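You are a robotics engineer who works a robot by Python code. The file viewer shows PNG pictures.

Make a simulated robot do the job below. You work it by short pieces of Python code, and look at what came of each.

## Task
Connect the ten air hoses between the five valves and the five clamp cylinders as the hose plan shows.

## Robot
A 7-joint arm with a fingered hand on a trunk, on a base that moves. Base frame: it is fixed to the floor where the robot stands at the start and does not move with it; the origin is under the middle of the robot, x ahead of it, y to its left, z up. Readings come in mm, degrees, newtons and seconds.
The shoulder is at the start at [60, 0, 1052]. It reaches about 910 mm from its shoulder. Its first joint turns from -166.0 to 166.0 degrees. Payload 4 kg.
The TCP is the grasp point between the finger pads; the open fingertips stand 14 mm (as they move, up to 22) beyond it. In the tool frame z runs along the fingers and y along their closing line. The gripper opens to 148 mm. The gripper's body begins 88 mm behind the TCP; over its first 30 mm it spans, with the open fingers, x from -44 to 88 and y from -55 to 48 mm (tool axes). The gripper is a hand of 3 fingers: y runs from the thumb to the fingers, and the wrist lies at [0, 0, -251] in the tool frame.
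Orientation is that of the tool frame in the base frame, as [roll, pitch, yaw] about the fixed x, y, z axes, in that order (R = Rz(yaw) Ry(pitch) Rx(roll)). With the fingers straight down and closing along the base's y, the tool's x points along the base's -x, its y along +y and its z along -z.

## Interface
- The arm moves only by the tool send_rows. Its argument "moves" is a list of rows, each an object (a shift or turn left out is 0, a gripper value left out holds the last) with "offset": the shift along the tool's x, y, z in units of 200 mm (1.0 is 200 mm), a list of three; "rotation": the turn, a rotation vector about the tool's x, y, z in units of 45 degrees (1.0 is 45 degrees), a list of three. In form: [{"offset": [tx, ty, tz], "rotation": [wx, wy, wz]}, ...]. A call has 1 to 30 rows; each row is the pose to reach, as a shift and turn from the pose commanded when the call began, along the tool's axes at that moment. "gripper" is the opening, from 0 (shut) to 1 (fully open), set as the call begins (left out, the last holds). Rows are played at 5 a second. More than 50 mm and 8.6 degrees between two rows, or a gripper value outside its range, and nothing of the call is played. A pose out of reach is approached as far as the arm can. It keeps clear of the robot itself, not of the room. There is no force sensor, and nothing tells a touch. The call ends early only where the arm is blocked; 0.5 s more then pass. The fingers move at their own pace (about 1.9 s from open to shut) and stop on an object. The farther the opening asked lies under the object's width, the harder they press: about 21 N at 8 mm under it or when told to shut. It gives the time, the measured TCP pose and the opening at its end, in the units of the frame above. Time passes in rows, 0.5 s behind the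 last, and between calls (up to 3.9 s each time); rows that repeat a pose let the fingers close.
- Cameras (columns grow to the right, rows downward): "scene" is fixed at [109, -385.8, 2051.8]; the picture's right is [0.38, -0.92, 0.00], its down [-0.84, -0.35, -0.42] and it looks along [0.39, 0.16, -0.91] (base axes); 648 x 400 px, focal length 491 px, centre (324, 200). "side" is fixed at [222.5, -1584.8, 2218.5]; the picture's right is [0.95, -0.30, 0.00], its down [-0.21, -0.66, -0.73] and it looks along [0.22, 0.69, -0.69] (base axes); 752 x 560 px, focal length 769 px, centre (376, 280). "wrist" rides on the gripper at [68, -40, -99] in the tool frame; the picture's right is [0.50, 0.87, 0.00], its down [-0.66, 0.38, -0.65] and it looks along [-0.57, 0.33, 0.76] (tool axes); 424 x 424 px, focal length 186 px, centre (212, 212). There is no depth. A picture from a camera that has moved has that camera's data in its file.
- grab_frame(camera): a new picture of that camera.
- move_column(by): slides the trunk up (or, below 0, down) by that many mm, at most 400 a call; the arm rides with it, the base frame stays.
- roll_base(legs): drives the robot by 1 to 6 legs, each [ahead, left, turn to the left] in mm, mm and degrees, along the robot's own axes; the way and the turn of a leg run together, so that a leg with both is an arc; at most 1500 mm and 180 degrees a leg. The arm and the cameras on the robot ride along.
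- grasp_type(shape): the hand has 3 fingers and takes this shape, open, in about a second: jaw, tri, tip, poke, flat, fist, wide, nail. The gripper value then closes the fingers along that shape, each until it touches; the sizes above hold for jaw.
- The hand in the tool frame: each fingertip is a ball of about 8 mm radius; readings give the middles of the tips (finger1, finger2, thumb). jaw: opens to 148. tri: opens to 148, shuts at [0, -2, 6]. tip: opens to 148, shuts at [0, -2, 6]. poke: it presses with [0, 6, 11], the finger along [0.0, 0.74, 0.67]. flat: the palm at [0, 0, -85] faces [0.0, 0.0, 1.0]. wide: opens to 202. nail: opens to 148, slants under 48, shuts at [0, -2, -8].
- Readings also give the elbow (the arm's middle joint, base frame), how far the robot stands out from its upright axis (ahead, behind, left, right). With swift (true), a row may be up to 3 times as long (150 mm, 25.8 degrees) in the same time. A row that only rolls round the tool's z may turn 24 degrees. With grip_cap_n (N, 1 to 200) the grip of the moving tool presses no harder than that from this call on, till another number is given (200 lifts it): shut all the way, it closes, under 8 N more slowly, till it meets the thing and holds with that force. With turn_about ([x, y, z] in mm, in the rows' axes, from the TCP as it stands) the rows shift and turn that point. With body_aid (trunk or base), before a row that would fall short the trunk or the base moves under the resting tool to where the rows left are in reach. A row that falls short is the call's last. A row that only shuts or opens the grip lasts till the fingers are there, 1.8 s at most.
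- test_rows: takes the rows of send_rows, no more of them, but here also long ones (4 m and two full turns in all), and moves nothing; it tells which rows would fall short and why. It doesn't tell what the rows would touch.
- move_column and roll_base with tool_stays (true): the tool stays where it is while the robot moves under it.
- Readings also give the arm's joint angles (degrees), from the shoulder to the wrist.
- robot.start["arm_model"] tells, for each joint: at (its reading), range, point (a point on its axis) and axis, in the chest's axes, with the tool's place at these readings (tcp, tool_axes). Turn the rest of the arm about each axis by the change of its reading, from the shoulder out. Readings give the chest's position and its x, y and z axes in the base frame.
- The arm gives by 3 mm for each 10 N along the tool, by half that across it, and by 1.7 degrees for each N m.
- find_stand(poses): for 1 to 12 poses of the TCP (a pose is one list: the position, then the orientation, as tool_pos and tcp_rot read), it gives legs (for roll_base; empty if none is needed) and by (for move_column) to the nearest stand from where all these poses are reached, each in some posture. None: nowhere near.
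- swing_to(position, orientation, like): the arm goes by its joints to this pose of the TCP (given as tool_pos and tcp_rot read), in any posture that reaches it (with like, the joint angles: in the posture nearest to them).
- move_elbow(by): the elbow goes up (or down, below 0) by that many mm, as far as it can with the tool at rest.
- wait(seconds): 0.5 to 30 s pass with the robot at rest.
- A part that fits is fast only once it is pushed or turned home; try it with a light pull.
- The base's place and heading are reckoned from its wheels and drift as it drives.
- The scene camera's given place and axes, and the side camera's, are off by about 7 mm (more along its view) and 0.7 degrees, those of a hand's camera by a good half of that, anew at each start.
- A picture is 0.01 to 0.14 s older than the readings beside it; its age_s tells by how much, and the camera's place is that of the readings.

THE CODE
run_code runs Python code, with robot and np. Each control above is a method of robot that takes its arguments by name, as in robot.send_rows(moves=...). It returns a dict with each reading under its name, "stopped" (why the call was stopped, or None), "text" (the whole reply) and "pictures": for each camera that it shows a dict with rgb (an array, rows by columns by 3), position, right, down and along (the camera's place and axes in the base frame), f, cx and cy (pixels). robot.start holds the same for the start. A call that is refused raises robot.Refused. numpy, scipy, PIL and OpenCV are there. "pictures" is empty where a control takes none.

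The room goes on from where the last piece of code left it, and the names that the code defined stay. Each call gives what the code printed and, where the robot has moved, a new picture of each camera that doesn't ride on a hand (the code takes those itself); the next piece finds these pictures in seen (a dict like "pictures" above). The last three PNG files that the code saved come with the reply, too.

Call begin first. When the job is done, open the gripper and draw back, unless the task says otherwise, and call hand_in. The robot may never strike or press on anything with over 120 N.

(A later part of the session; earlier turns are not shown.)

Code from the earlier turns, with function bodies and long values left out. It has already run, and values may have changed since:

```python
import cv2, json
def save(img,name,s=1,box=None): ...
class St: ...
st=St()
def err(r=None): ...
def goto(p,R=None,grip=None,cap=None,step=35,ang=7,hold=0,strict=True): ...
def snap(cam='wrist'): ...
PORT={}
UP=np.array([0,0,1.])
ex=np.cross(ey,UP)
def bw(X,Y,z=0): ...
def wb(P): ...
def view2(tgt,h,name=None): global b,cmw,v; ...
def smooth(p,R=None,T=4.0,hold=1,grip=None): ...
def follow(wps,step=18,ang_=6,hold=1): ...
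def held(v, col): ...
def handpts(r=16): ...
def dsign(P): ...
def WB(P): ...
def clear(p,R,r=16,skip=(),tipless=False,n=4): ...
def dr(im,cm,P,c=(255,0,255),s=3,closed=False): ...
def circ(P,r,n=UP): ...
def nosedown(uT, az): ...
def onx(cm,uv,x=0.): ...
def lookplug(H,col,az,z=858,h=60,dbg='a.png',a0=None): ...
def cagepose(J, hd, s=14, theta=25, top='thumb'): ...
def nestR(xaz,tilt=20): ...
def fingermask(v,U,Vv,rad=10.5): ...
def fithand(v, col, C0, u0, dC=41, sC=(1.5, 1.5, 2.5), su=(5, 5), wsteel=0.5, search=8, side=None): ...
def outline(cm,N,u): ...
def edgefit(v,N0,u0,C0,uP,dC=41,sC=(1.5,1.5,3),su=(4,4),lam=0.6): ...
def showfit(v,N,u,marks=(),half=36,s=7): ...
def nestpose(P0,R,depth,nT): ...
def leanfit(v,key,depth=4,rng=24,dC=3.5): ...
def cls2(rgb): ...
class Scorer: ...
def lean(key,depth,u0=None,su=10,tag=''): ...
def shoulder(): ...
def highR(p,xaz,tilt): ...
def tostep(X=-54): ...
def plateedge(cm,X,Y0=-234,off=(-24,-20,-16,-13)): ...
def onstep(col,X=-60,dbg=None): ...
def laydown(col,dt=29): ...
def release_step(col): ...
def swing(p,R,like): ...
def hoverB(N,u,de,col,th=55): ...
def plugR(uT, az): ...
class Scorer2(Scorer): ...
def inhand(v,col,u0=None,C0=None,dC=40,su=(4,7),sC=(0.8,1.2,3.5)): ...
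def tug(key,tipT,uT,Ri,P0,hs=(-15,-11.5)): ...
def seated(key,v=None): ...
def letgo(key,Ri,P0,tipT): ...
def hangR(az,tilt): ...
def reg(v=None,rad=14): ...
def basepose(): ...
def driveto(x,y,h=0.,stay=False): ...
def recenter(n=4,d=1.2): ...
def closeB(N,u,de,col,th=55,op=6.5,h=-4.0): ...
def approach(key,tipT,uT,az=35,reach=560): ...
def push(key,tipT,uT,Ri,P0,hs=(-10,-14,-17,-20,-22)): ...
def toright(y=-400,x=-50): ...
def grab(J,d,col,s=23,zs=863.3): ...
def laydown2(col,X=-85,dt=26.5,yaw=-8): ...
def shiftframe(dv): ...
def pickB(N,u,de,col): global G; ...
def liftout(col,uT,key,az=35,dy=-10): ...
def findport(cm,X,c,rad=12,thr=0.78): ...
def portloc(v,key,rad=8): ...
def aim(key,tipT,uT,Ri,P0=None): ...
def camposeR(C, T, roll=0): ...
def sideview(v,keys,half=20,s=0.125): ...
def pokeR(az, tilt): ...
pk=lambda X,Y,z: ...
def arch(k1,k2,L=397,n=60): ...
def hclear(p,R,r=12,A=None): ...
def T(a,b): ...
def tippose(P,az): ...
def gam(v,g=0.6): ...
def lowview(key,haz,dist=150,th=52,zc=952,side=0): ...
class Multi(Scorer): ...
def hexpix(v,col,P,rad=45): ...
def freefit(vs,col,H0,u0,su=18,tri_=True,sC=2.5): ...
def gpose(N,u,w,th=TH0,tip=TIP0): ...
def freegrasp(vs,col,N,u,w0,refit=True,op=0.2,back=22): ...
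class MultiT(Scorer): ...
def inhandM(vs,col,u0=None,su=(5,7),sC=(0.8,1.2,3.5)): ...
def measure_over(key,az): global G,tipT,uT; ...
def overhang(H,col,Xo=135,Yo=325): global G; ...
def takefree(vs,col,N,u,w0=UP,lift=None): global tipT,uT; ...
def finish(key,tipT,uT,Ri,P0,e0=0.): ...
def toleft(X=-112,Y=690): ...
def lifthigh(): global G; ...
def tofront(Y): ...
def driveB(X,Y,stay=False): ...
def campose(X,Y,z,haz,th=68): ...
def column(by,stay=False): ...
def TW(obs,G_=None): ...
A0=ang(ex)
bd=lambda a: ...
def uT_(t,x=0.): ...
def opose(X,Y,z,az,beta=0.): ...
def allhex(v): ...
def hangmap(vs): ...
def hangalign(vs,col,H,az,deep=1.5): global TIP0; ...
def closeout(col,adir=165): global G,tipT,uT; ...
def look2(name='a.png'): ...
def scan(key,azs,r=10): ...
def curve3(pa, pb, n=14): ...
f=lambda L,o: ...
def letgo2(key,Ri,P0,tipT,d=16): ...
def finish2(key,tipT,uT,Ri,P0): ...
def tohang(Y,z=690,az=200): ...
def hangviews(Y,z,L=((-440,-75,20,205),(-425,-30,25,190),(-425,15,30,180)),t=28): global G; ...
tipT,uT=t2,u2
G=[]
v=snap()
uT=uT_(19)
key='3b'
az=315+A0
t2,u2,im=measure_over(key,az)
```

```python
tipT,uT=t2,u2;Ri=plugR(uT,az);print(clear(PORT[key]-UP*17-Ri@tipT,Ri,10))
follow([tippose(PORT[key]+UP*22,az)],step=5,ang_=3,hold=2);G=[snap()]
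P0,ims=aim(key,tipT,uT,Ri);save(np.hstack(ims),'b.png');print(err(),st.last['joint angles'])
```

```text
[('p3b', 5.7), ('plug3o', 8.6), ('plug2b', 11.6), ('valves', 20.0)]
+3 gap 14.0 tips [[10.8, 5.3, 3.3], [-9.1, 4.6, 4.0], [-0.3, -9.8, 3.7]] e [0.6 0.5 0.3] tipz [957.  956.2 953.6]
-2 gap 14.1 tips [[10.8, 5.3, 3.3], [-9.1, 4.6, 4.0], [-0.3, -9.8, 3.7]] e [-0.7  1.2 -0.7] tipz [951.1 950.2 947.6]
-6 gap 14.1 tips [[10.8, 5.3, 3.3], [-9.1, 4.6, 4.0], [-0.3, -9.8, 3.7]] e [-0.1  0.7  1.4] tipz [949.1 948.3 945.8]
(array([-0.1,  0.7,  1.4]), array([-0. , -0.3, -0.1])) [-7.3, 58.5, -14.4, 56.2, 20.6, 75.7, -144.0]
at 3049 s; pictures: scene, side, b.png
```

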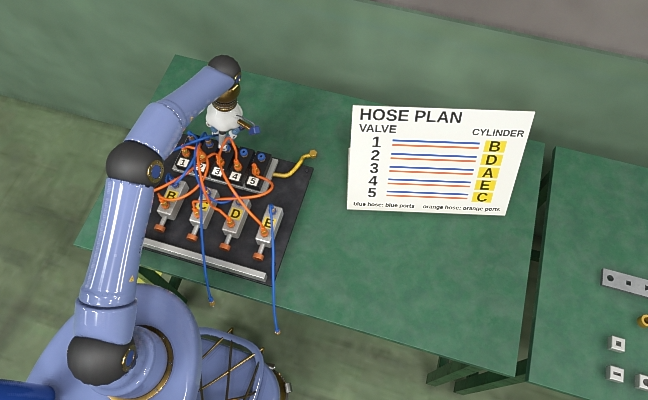

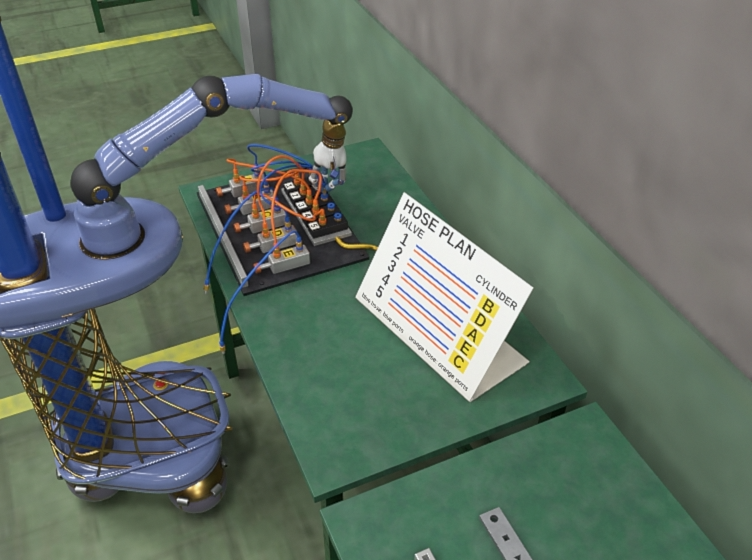

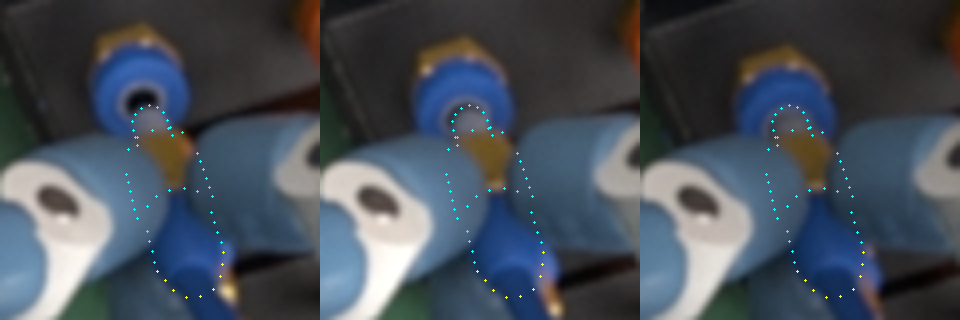

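```python
ims,D=push(key,tipT,uT,Ri,P0,hs=(-10,-14,-17,-20,-22,-24,-26))
d=min(D[-1][2],20);ims2=tug(key,tipT,uT,Ri,P0,hs=(-d-2,-d+2,-d+4))
save(np.hstack([cv2.resize(i,(180,180)) for i in ims[-5:]+ims2]),'a.png',1.0)
```

```text
cmd,lag,depth [(-10, np.float64(1.2), np.float64(8.8)), (-14, np.float64(3.3), np.float64(10.7)), (-17, np.float64(4.6), np.float64(12.4)), (-20, np.float64(4.2), np.float64(15.8)), (-22, np.float64(4.7), np.float64(17.3)), (-24, np.float64(6.4), np.float64(17.6)), (-26, np.float64(7.4), np.float64(18.6))] gap 14.2
-20.6 gap 13.7 tips [[10.0, 5.6, 3.8], [-9.5, 4.2, 3.7], [1.1, -9.3, 2.8]] e [-0.   0.3  3.9] tipz [936.6 936.4 934.6]
-16.6 gap 13.7 tips [[9.8, 5.6, 4.7], [-9.5, 4.2, 3.7], [1.1, -9.3, 2.8]] e [-0.2  0.4  0.3] tipz [936.1 936.8 935. ]
-14.600000000000001 gap 13.8 tips [[9.8, 5.6, 4.7], [-9.5, 4.2, 3.7], [1.1, -9.3, 2.8]] e [ 1.3 -0.5 -1.9] tipz [935.9 936.6 934.8]
at 3058 s; pictures: scene, side, a.png
```

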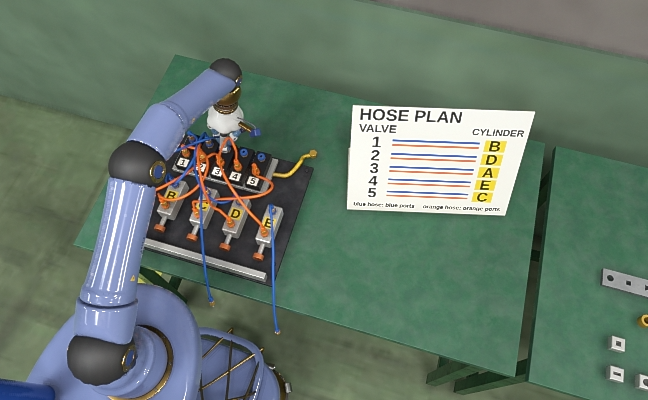

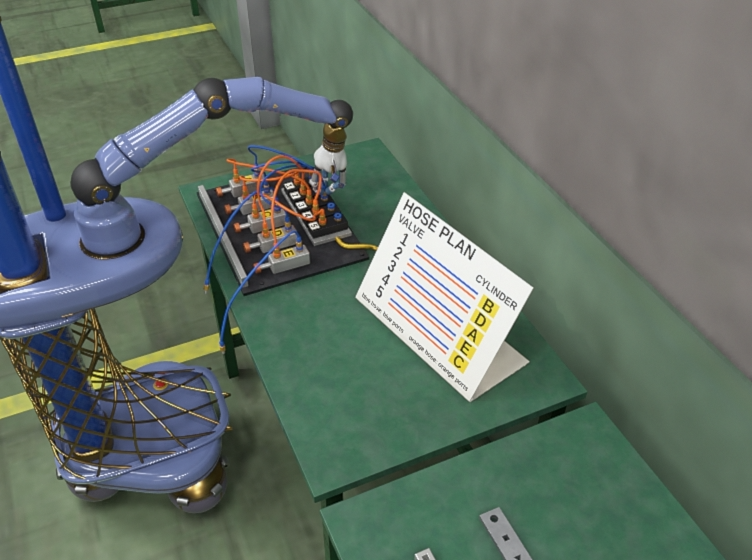

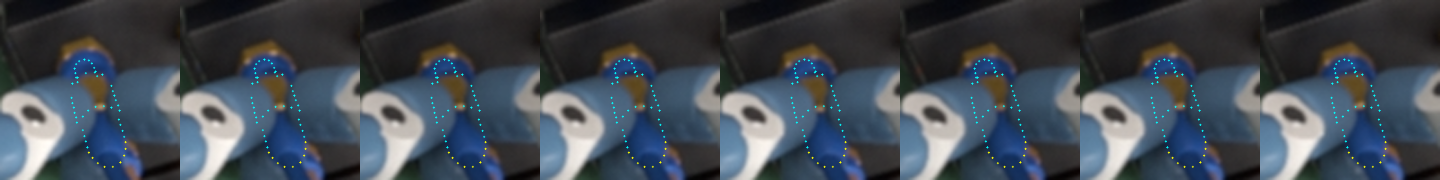

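```python
im=letgo2(key,Ri,P0,tipT,16.5);save(im,'b.png');print(wb(st.p),st.last['joint angles'])
```

```text
seated depth 13.9 score 54 0
[ 61.  -16.5 983.2] [-4.6, 60.1, -13.6, 46.7, 19.3, 83.2, -143.0]
at 3062 s; pictures: scene, side, c.png, b.png
```

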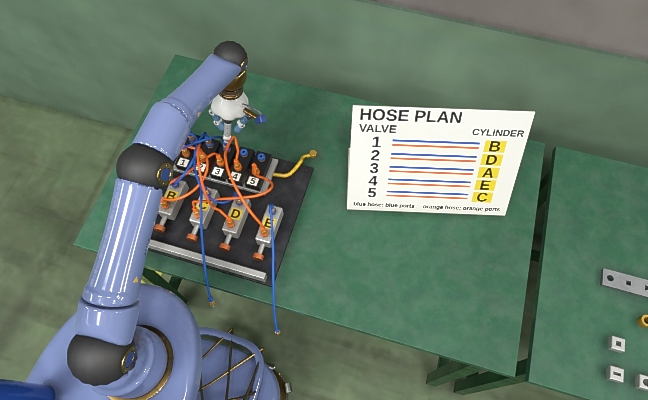

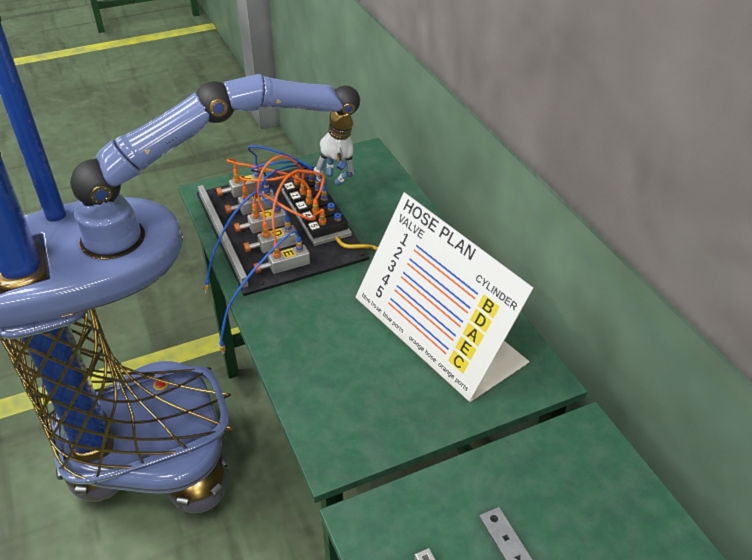

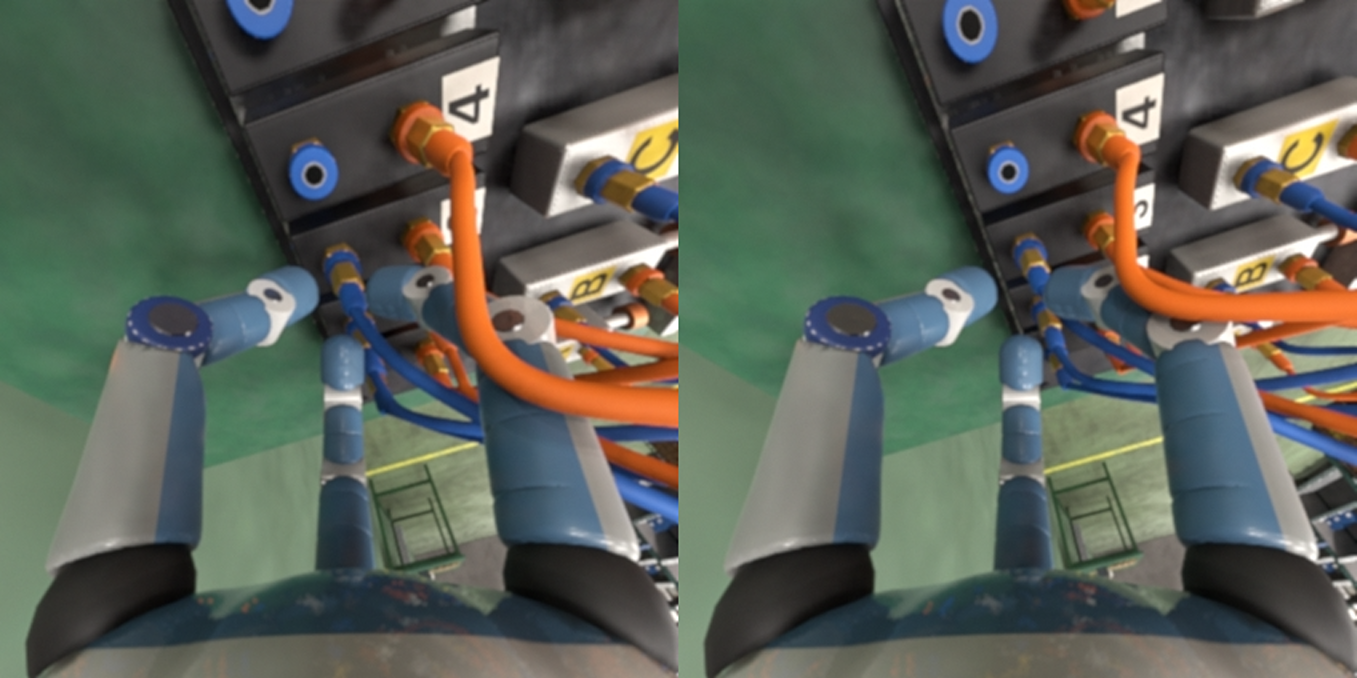

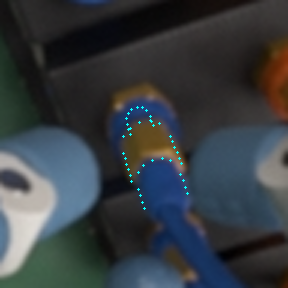

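```python
follow([(bw(72,-10,1030),hangR(az,5))],step=10,hold=1);v1=snap()
follow([(bw(62,-10,1105),hangR(az,2))],step=12,hold=1);v2=snap();print(err())
save(np.hstack([v1['rgb'],v2['rgb']]),'a.png',1.6)
```

```text
(array([-0.8,  0.1,  0.2]), array([ 0.1, -0.1, -0.1]))
at 3065 s; pictures: scene, side, a.png
```

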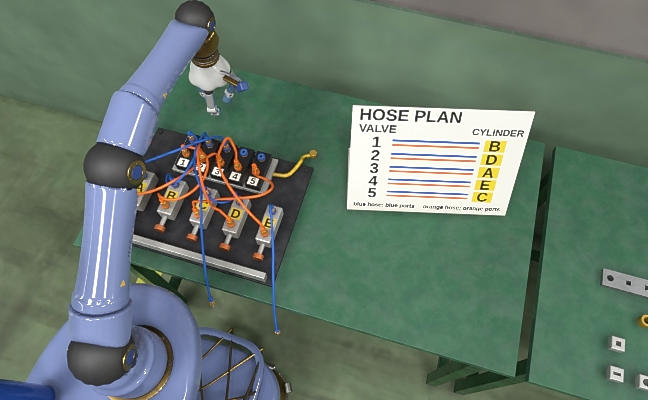

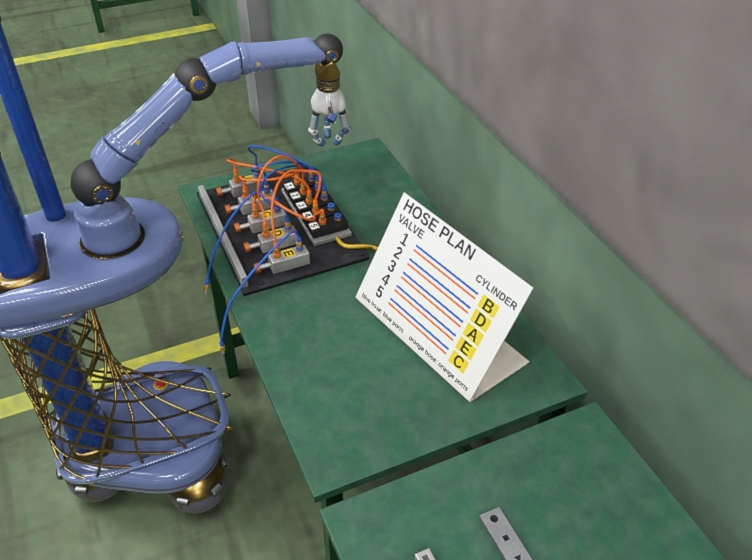

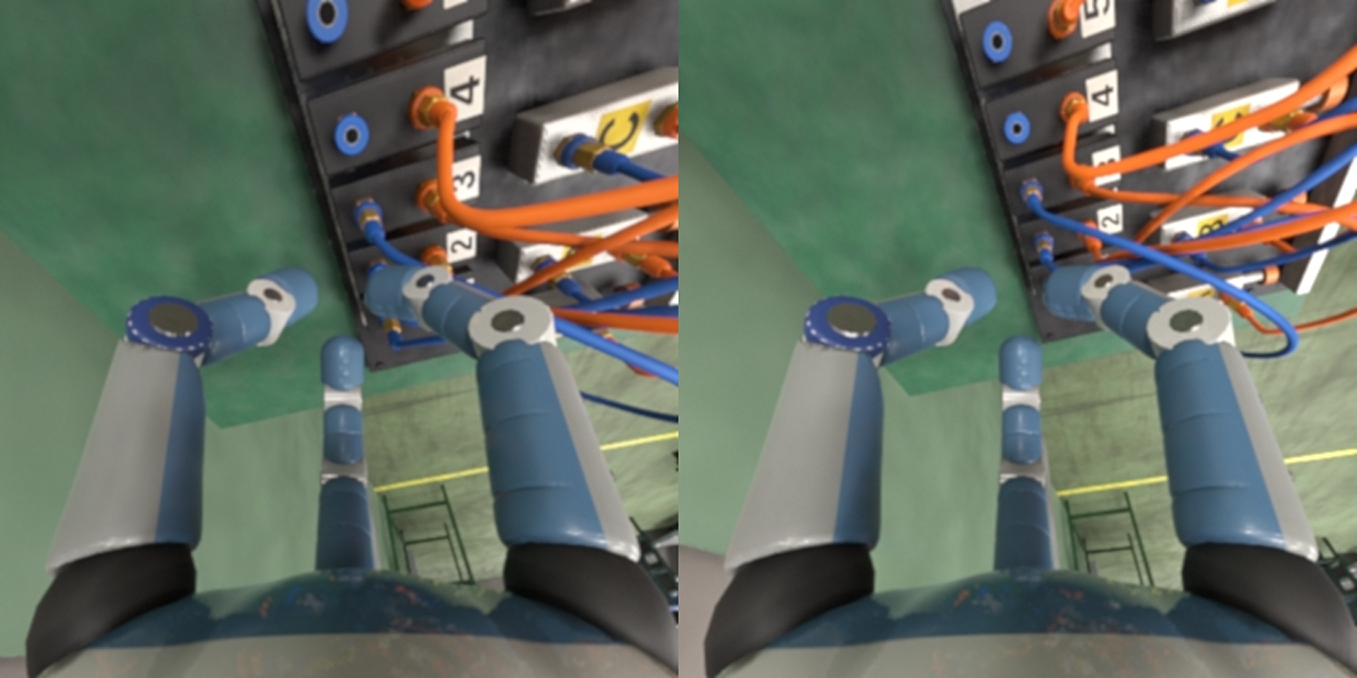

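```python
follow([(bw(-20,-20,1180),hangR(A0+290,6)),(bw(-100,-30,1200),hangR(A0+240,10))],step=15,hold=0)
tohang(-250,730);hangviews(-262,720,L=((-415,40,15,188),(-412,-25,65,190),(-405,-62,50,200)));hangmap(G)
```

```text
base [-388.0, -264.3, 5.8]
column [-282.0, 308.0] [-10.4, 15.4, -20.0, 121.8, 40.3, 26.7, -62.7] [-481.2 -269.   730.6]
recenter [0.2 0.2 0.4] [-0.19, 0.1, 0.1]
v gap 29.4 tips [[19.7, 10.9, 6.2], [-20.1, 10.9, 5.6], [-0.1, -22.9, 5.8]] e [ 2.2 -0.9  1. ] tipz [735.6 736.1 720.2]
v gap 29.4 tips [[19.7, 10.9, 6.2], [-20.1, 10.9, 5.6], [-0.1, -22.9, 5.8]] e [ 0.2  1.1 -0.9] tipz [783.7 784.3 768.3]
v gap 29.4 tips [[19.7, 10.9, 6.2], [-20.1, 10.9, 5.6], [-0.1, -22.9, 5.8]] e [ 0.5  1.5 -0.4] tipz [769.2 769.7 753.8]
[-2.2, 23.4, -19.7, 102.8, 40.0, 38.4, -64.4]
('b', [-347.0, -260.0, 720.0], 0.7, (1, 2))
('b', [-346.0, -259.0, 720.0], 1.8, (0, 1))
('b', [-344.0, -259.0, 719.0], 1.0, (0, 2))
at 3088 s; pictures: scene, side, a.png
```

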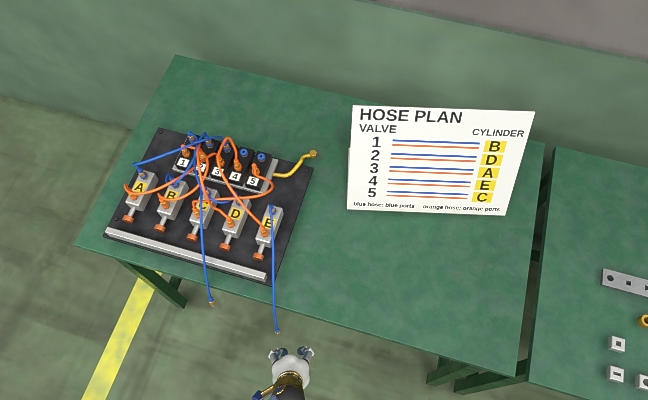

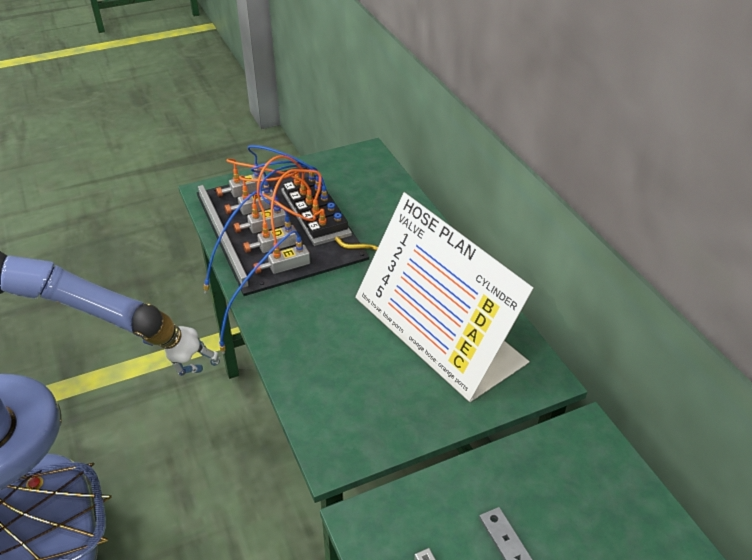

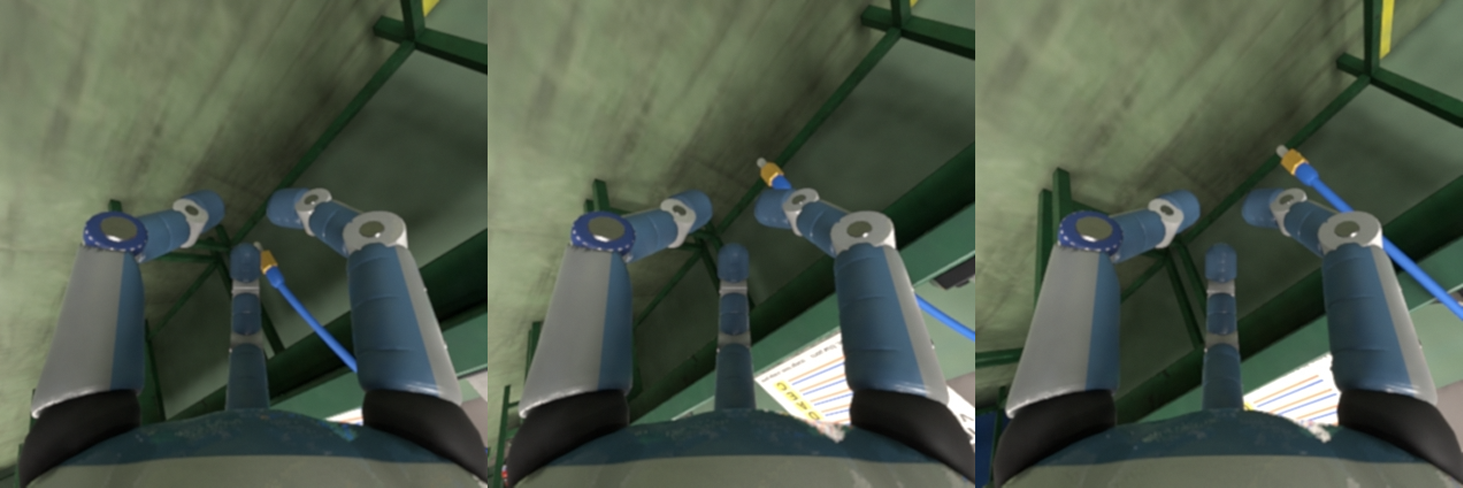

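```python
N,u=hangalign(G[:3],'b',bw(-346,-259.5,720),202,deep=3.8);print(st.last['joint angles'])
```

```text
free tip [-347.2 -259.6  699.9] az 177.1 dip 86.5 x [ 0.3 -0.3  2.9  3.5  0.1] score 217
[-349.2 -261.5  732.8] [('bench', 5.3), ('plate', 81.5)]
near gap 29.4 tips [[19.7, 10.9, 6.2], [-20.1, 10.9, 5.6], [-0.1, -22.9, 5.8]] e [-1.4  0.3 -1.8] tipz [733.  732.  715.8]
free tip [-347.4 -259.4  700. ] az -178.5 dip 85.9 x [ 0.   0.2  0.1  0.6 -0.3] score 282
at gap 29.4 tips [[19.7, 10.9, 6.2], [-20.1, 10.9, 5.6], [-0.1, -22.9, 5.8]] e [-0.5 -0.1 -0.8] tipz [732.9 731.8 715.9]
at [  0.5 -13.4  29.9] [0.0, -0.53, 0.85] [ 0.5  0.5 -0.1  0.   1. ] 78
[-5.7, 33.1, -16.7, 94.4, 44.9, 36.4, -62.1]
at 3093 s; pictures: scene, side, b.png, c.png, a.png
```

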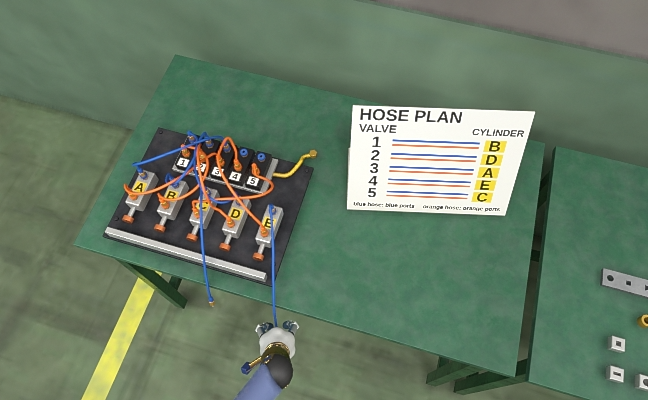

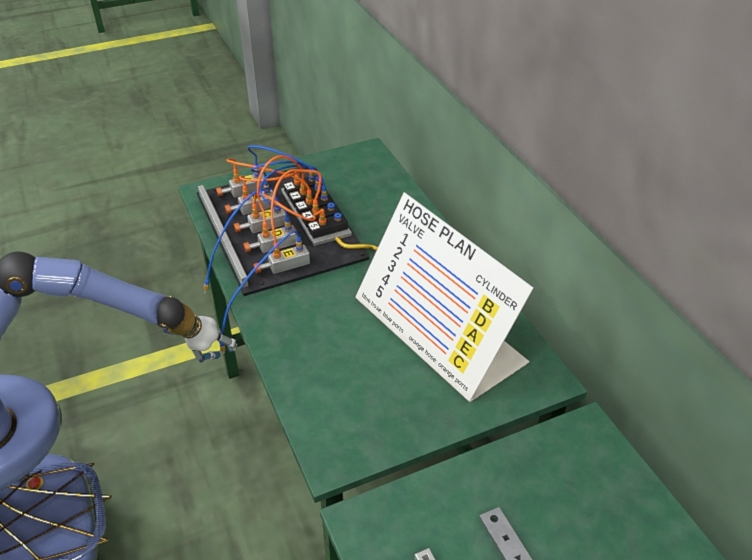

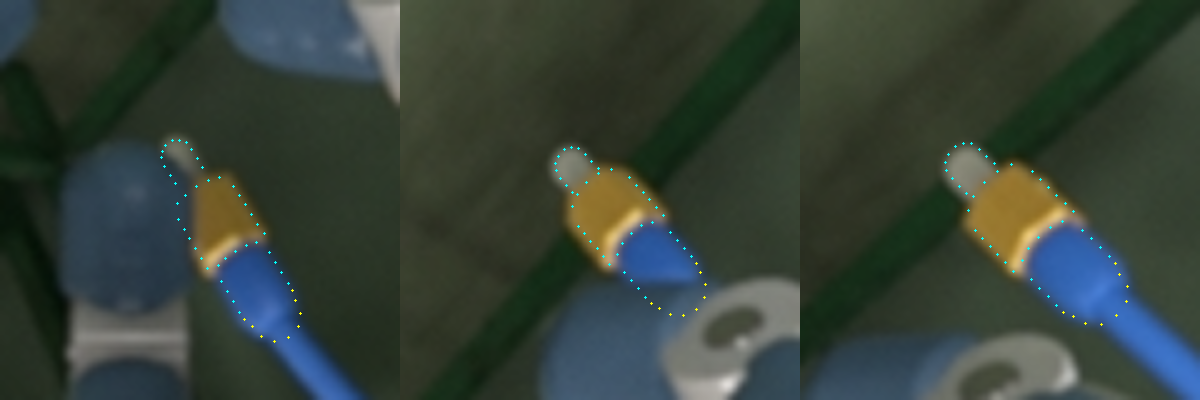

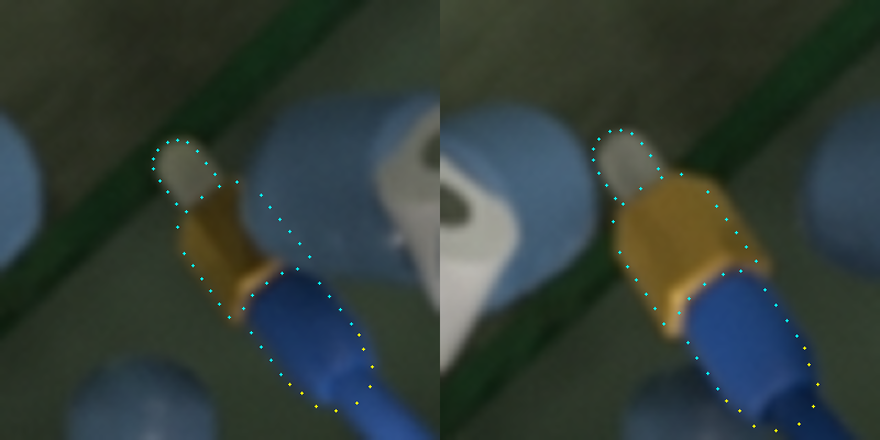

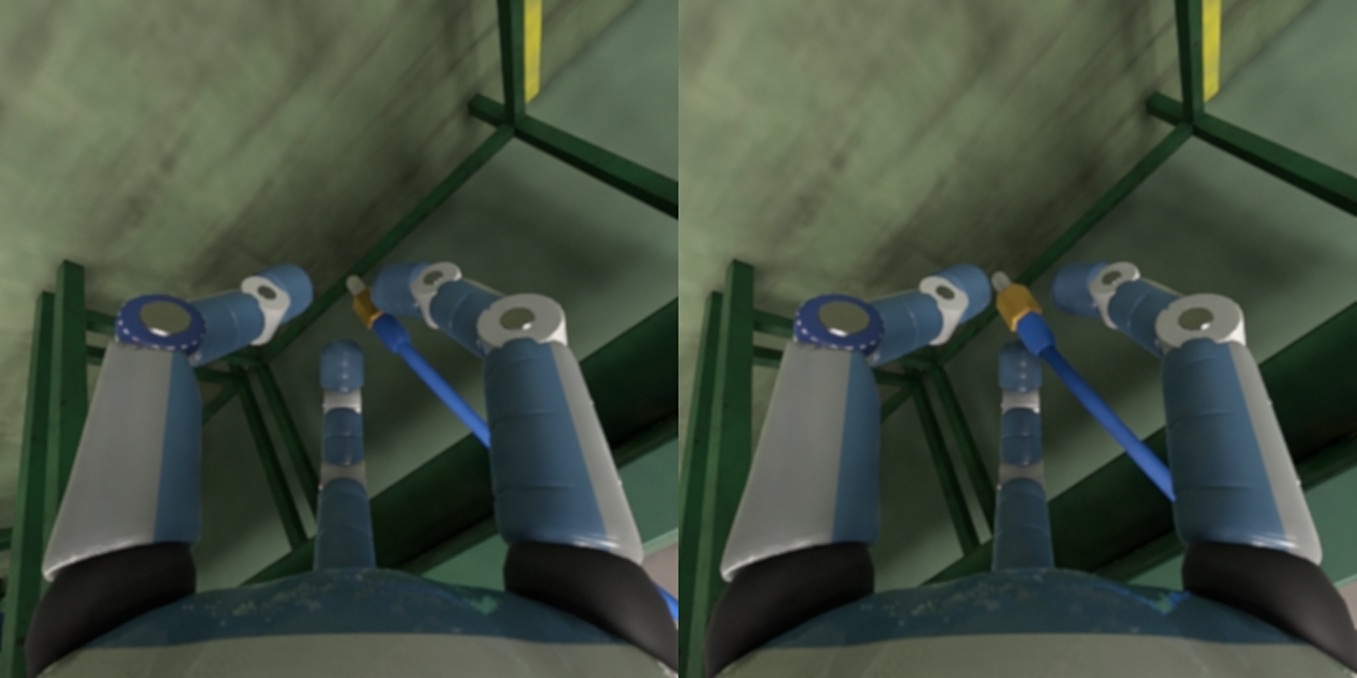

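```python
closeout('b',150)
```

```text
shut gap 19.1 tips [[10.3, 6.6, 3.3], [-9.7, 4.7, 2.9], [0.4, -10.9, 2.9]] e [-0.5 -0.2 -0.9] tipz [732.9 731.5 724.2]
out gap 19.1 tips [[10.3, 6.6, 3.3], [-9.7, 4.7, 2.9], [0.4, -10.9, 2.9]] e [-0.3  0.4 -1.1] tipz [807.7 806.3 799. ]
inhand tip [-1.1 -4.8 33.2] u [0.02, -0.22, 0.98] x [-2.3 -2.3 -6.5  1.3 11.3] score 38
at 3099 s; pictures: scene, side, b.png, a.png
```

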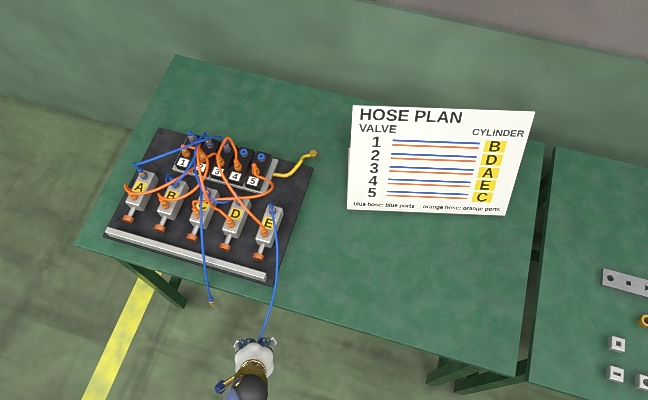

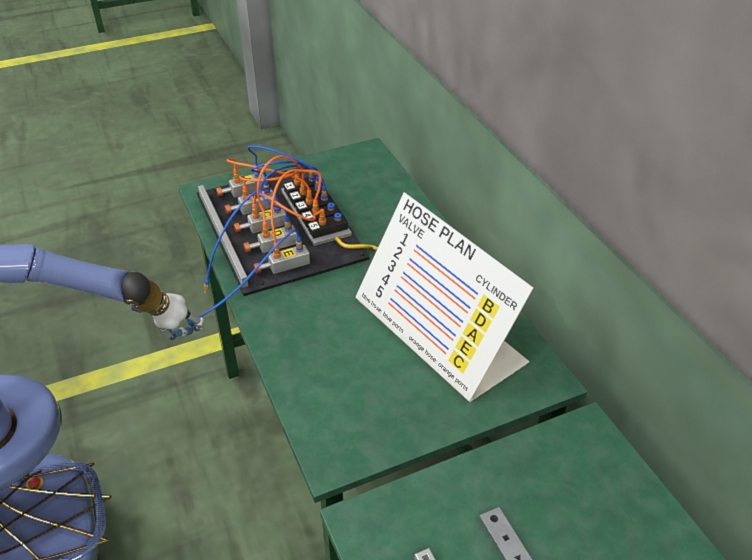

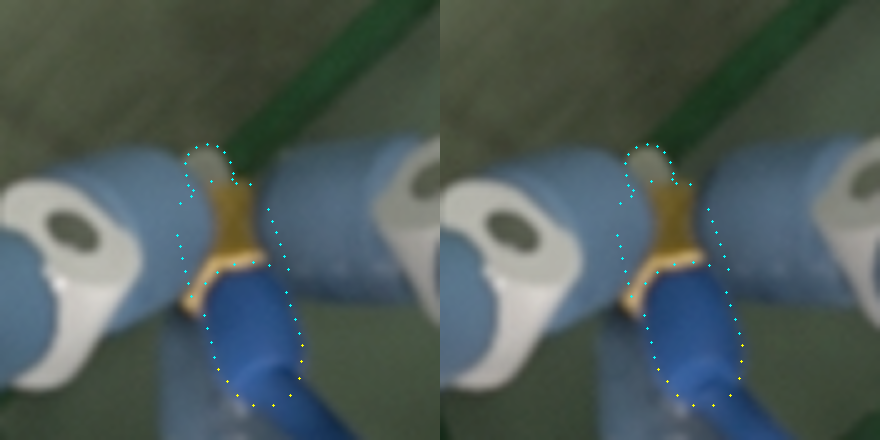

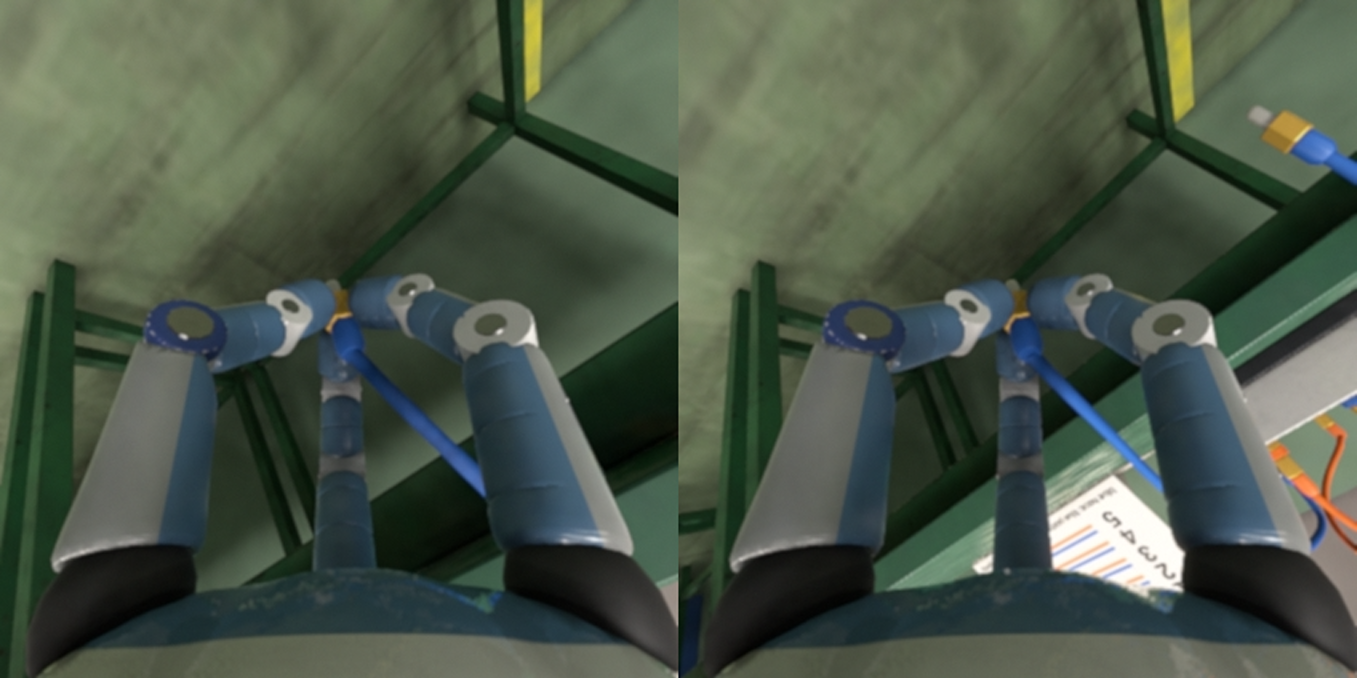

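```python
goto(*opose(-390,-232,805,198),step=8,hold=0);column(110)
goto(*opose(-362,-225,918,192),step=8,hold=0);column(100)
goto(*opose(-325,-212,1015,184),step=8,hold=0);column(90);print(st.last['trunk travel left (down, up)'])
driveB(-860,-170,stay=True)
follow([opose(-255,-180,1120,162),opose(-180,-140,1135,135)],step=12,ang_=4,hold=1);v1=snap();print(wb(st.p),err(),st.last['joint angles'],st.last['finger_gap'])
driveB(-700,-90,stay=True);v2=snap()
save(np.hstack([v1['rgb'],v2['rgb']]),'a.png',1.6)
```

```text
column [-392.0, 198.0] [-21.8, 28.3, -29.2, 79.9, 18.8, 63.6, -29.0] [-392.8 -230.6  946.4]
column [-492.0, 98.0] [-22.1, 33.0, -30.6, 72.1, 20.1, 66.3, -21.8] [-364.4 -224.1 1051.6]
column [-582.0, 8.0] [-21.1, 41.6, -31.6, 58.5, 21.5, 72.0, -10.7] [-328.3 -210.8 1137.4]
[-582.0, 8.0]
base [-258.1, -166.8, 6.1]
[-180.5 -136.7 1168.4] (array([-1.3,  0.7, -0.8]), array([-0.1,  0. ,  0.2])) [-20.2, 52.3, -38.9, 34.0, 20.5, 90.8, 42.2] 19.0
base [-107.3, -77.0, 5.9]
at 3120 s; pictures: scene, side, a.png
```

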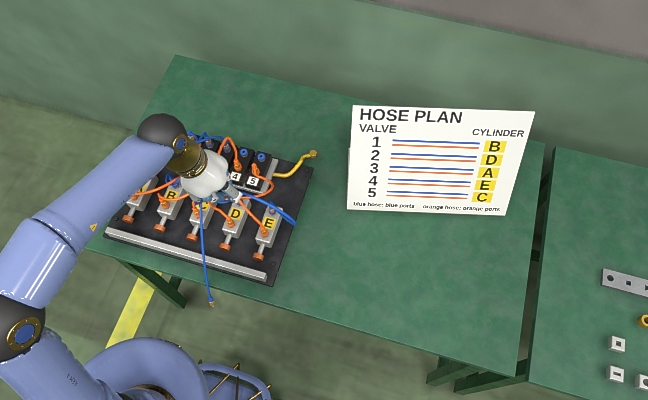

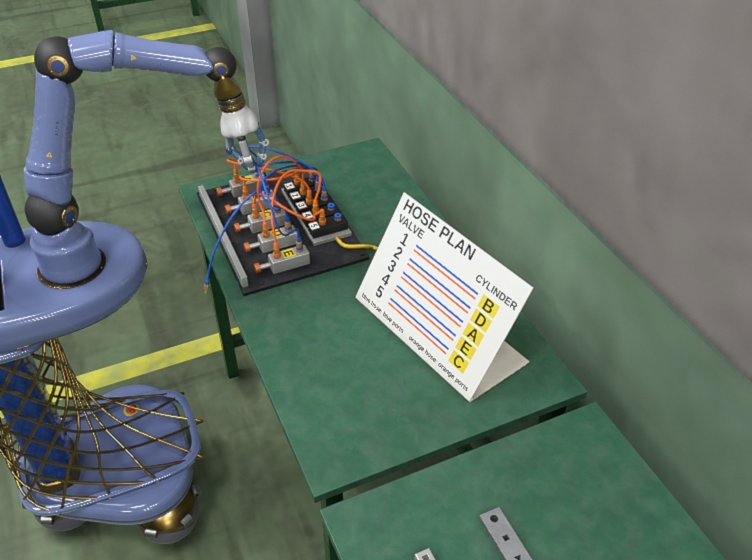

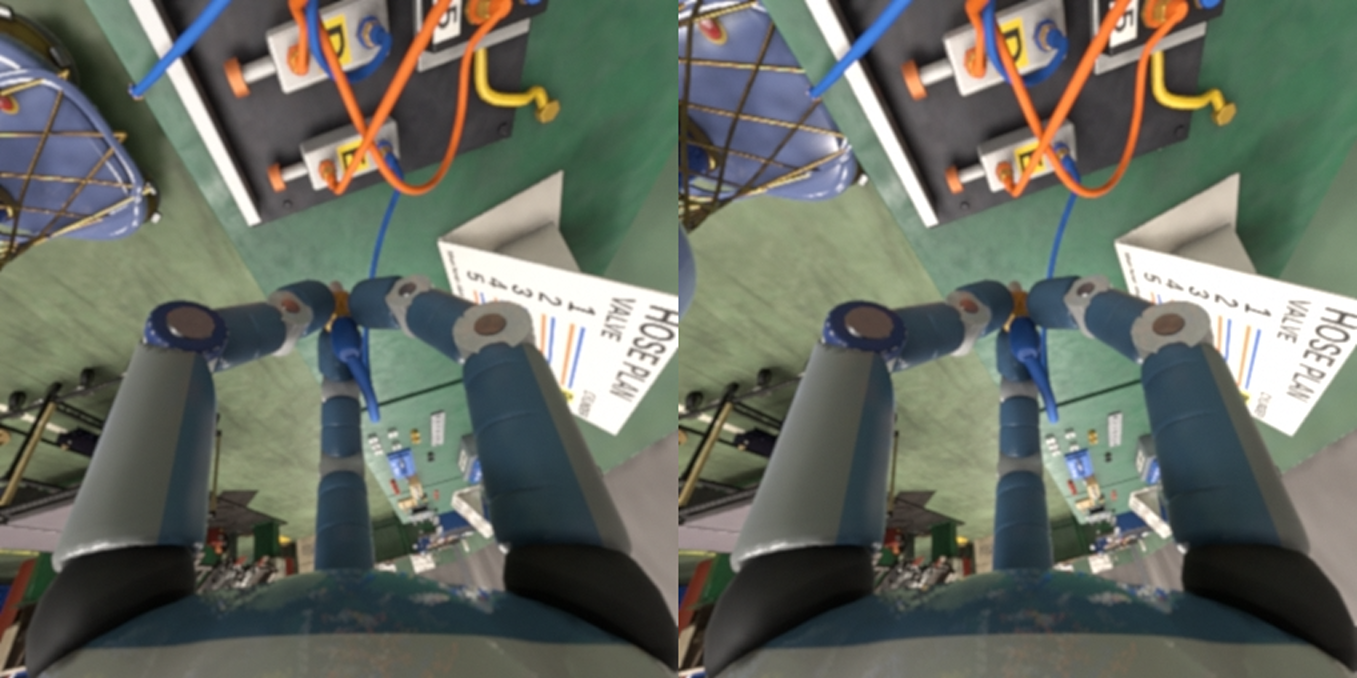

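```python
follow([opose(-110,-100,1135,108)],step=12,ang_=4,hold=0)
driveB(-584,-25,stay=True)
follow([opose(-25,-70,1122,78),opose(45,-58,1065,52)],step=10,ang_=4,hold=1);v1=snap();print(wb(st.p),err(),st.last['joint angles'],st.last['finger_gap'])
save(v1['rgb'],'a.png',2)
for k in ('4b','5b'):
    P,n_=portloc(v1,k,rad=20);print(k,None if P is None else P-PORT[k],n_)
scan('4b',(15,30,45,60))
```

```text
base [5.4, 4.9, 6.0]
[  48.2  -57.1 1098.4] (array([-0.6,  0.6,  0. ]), array([-0.3,  0. ,  0.1])) [-19.0, 58.5, -52.3, 41.7, 31.1, 98.8, 113.0] 19.0
4b [-3.4  2.1  0. ] 1
5b [-3.3  2.   0. ] 1
4b 15 [('p4b', 1.1), ('plug3b', 10.7), ('valves', 15.2)] [('p4b', 3.6)]
4b 30 [('p4b', 1.0), ('valves', 15.2), ('plug3b', 16.7)] [('p4b', 2.1)]
4b 45 [('p4b', 0.9), ('plug4o', 11.2), ('valves', 15.2)] [('p4b', 1.4)]
4b 60 [('p4b', 1.0), ('plug4o', 6.2), ('plug3b', 6.7)] [('plug4o', 0.2)]
at 3130 s; pictures: scene, side, a.png
```

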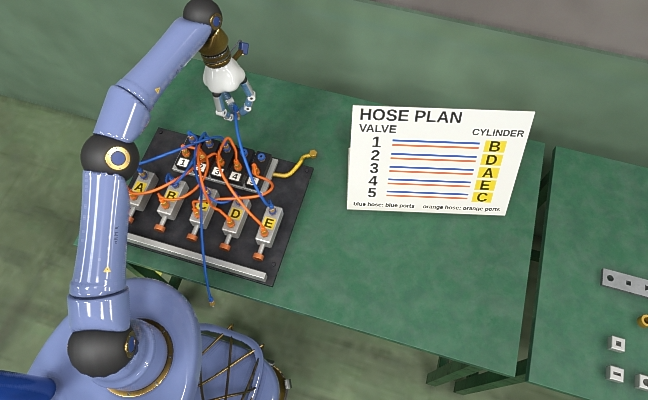

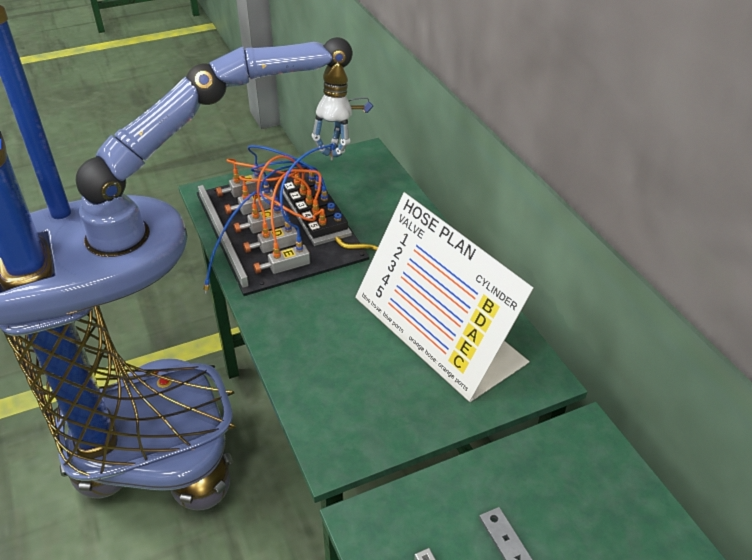

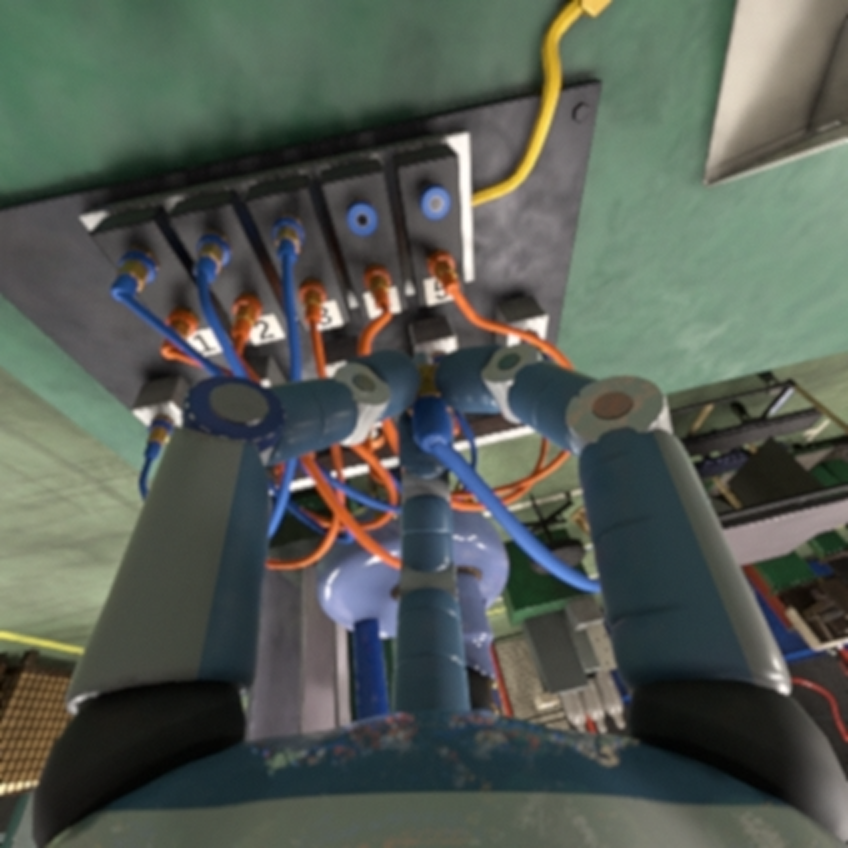

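```python
shiftframe(-np.array([-3.35,2.05,0]))
key='4b';az=36+A0
follow([opose(62,-56,1020,42),opose(62,-54,965,36)],step=8,ang_=4,hold=0);recenter()
follow([tippose(PORT[key]+UP*26+ex*3,az)],step=6,ang_=3,hold=1)
uT=uT_(10)
t2,u2,im=measure_over(key,az);print(tipT,uT,t2,u2);save(im,'b.png');save(G[-1]['rgb'],'a.png',2);print(st.last['joint angles'],portloc(G[-1],key,rad=10)[0]-PORT[key])
```

```text
recenter [ 0.6 -0.9  1. ] [-0.24, 0.11, -0.06]
mean err [-0.2  0.6 -0.9]
inhand tip [ 1.2 -3.  29.2] u [0.06, -0.12, 0.99] x [ -1.3  -2.4 -11.2   3.7   3.4] score 51
[-1.1 -4.8 33.2] [ 0.  -0.2  1. ] [ 1.2 -3.  29.2] [ 0.1 -0.1  1. ]
[-21.8, 66.6, -51.5, 52.6, 37.9, 86.4, 126.6] [ 1.  -1.7  0. ]
at 3142 s; pictures: scene, side, b.png, a.png
```

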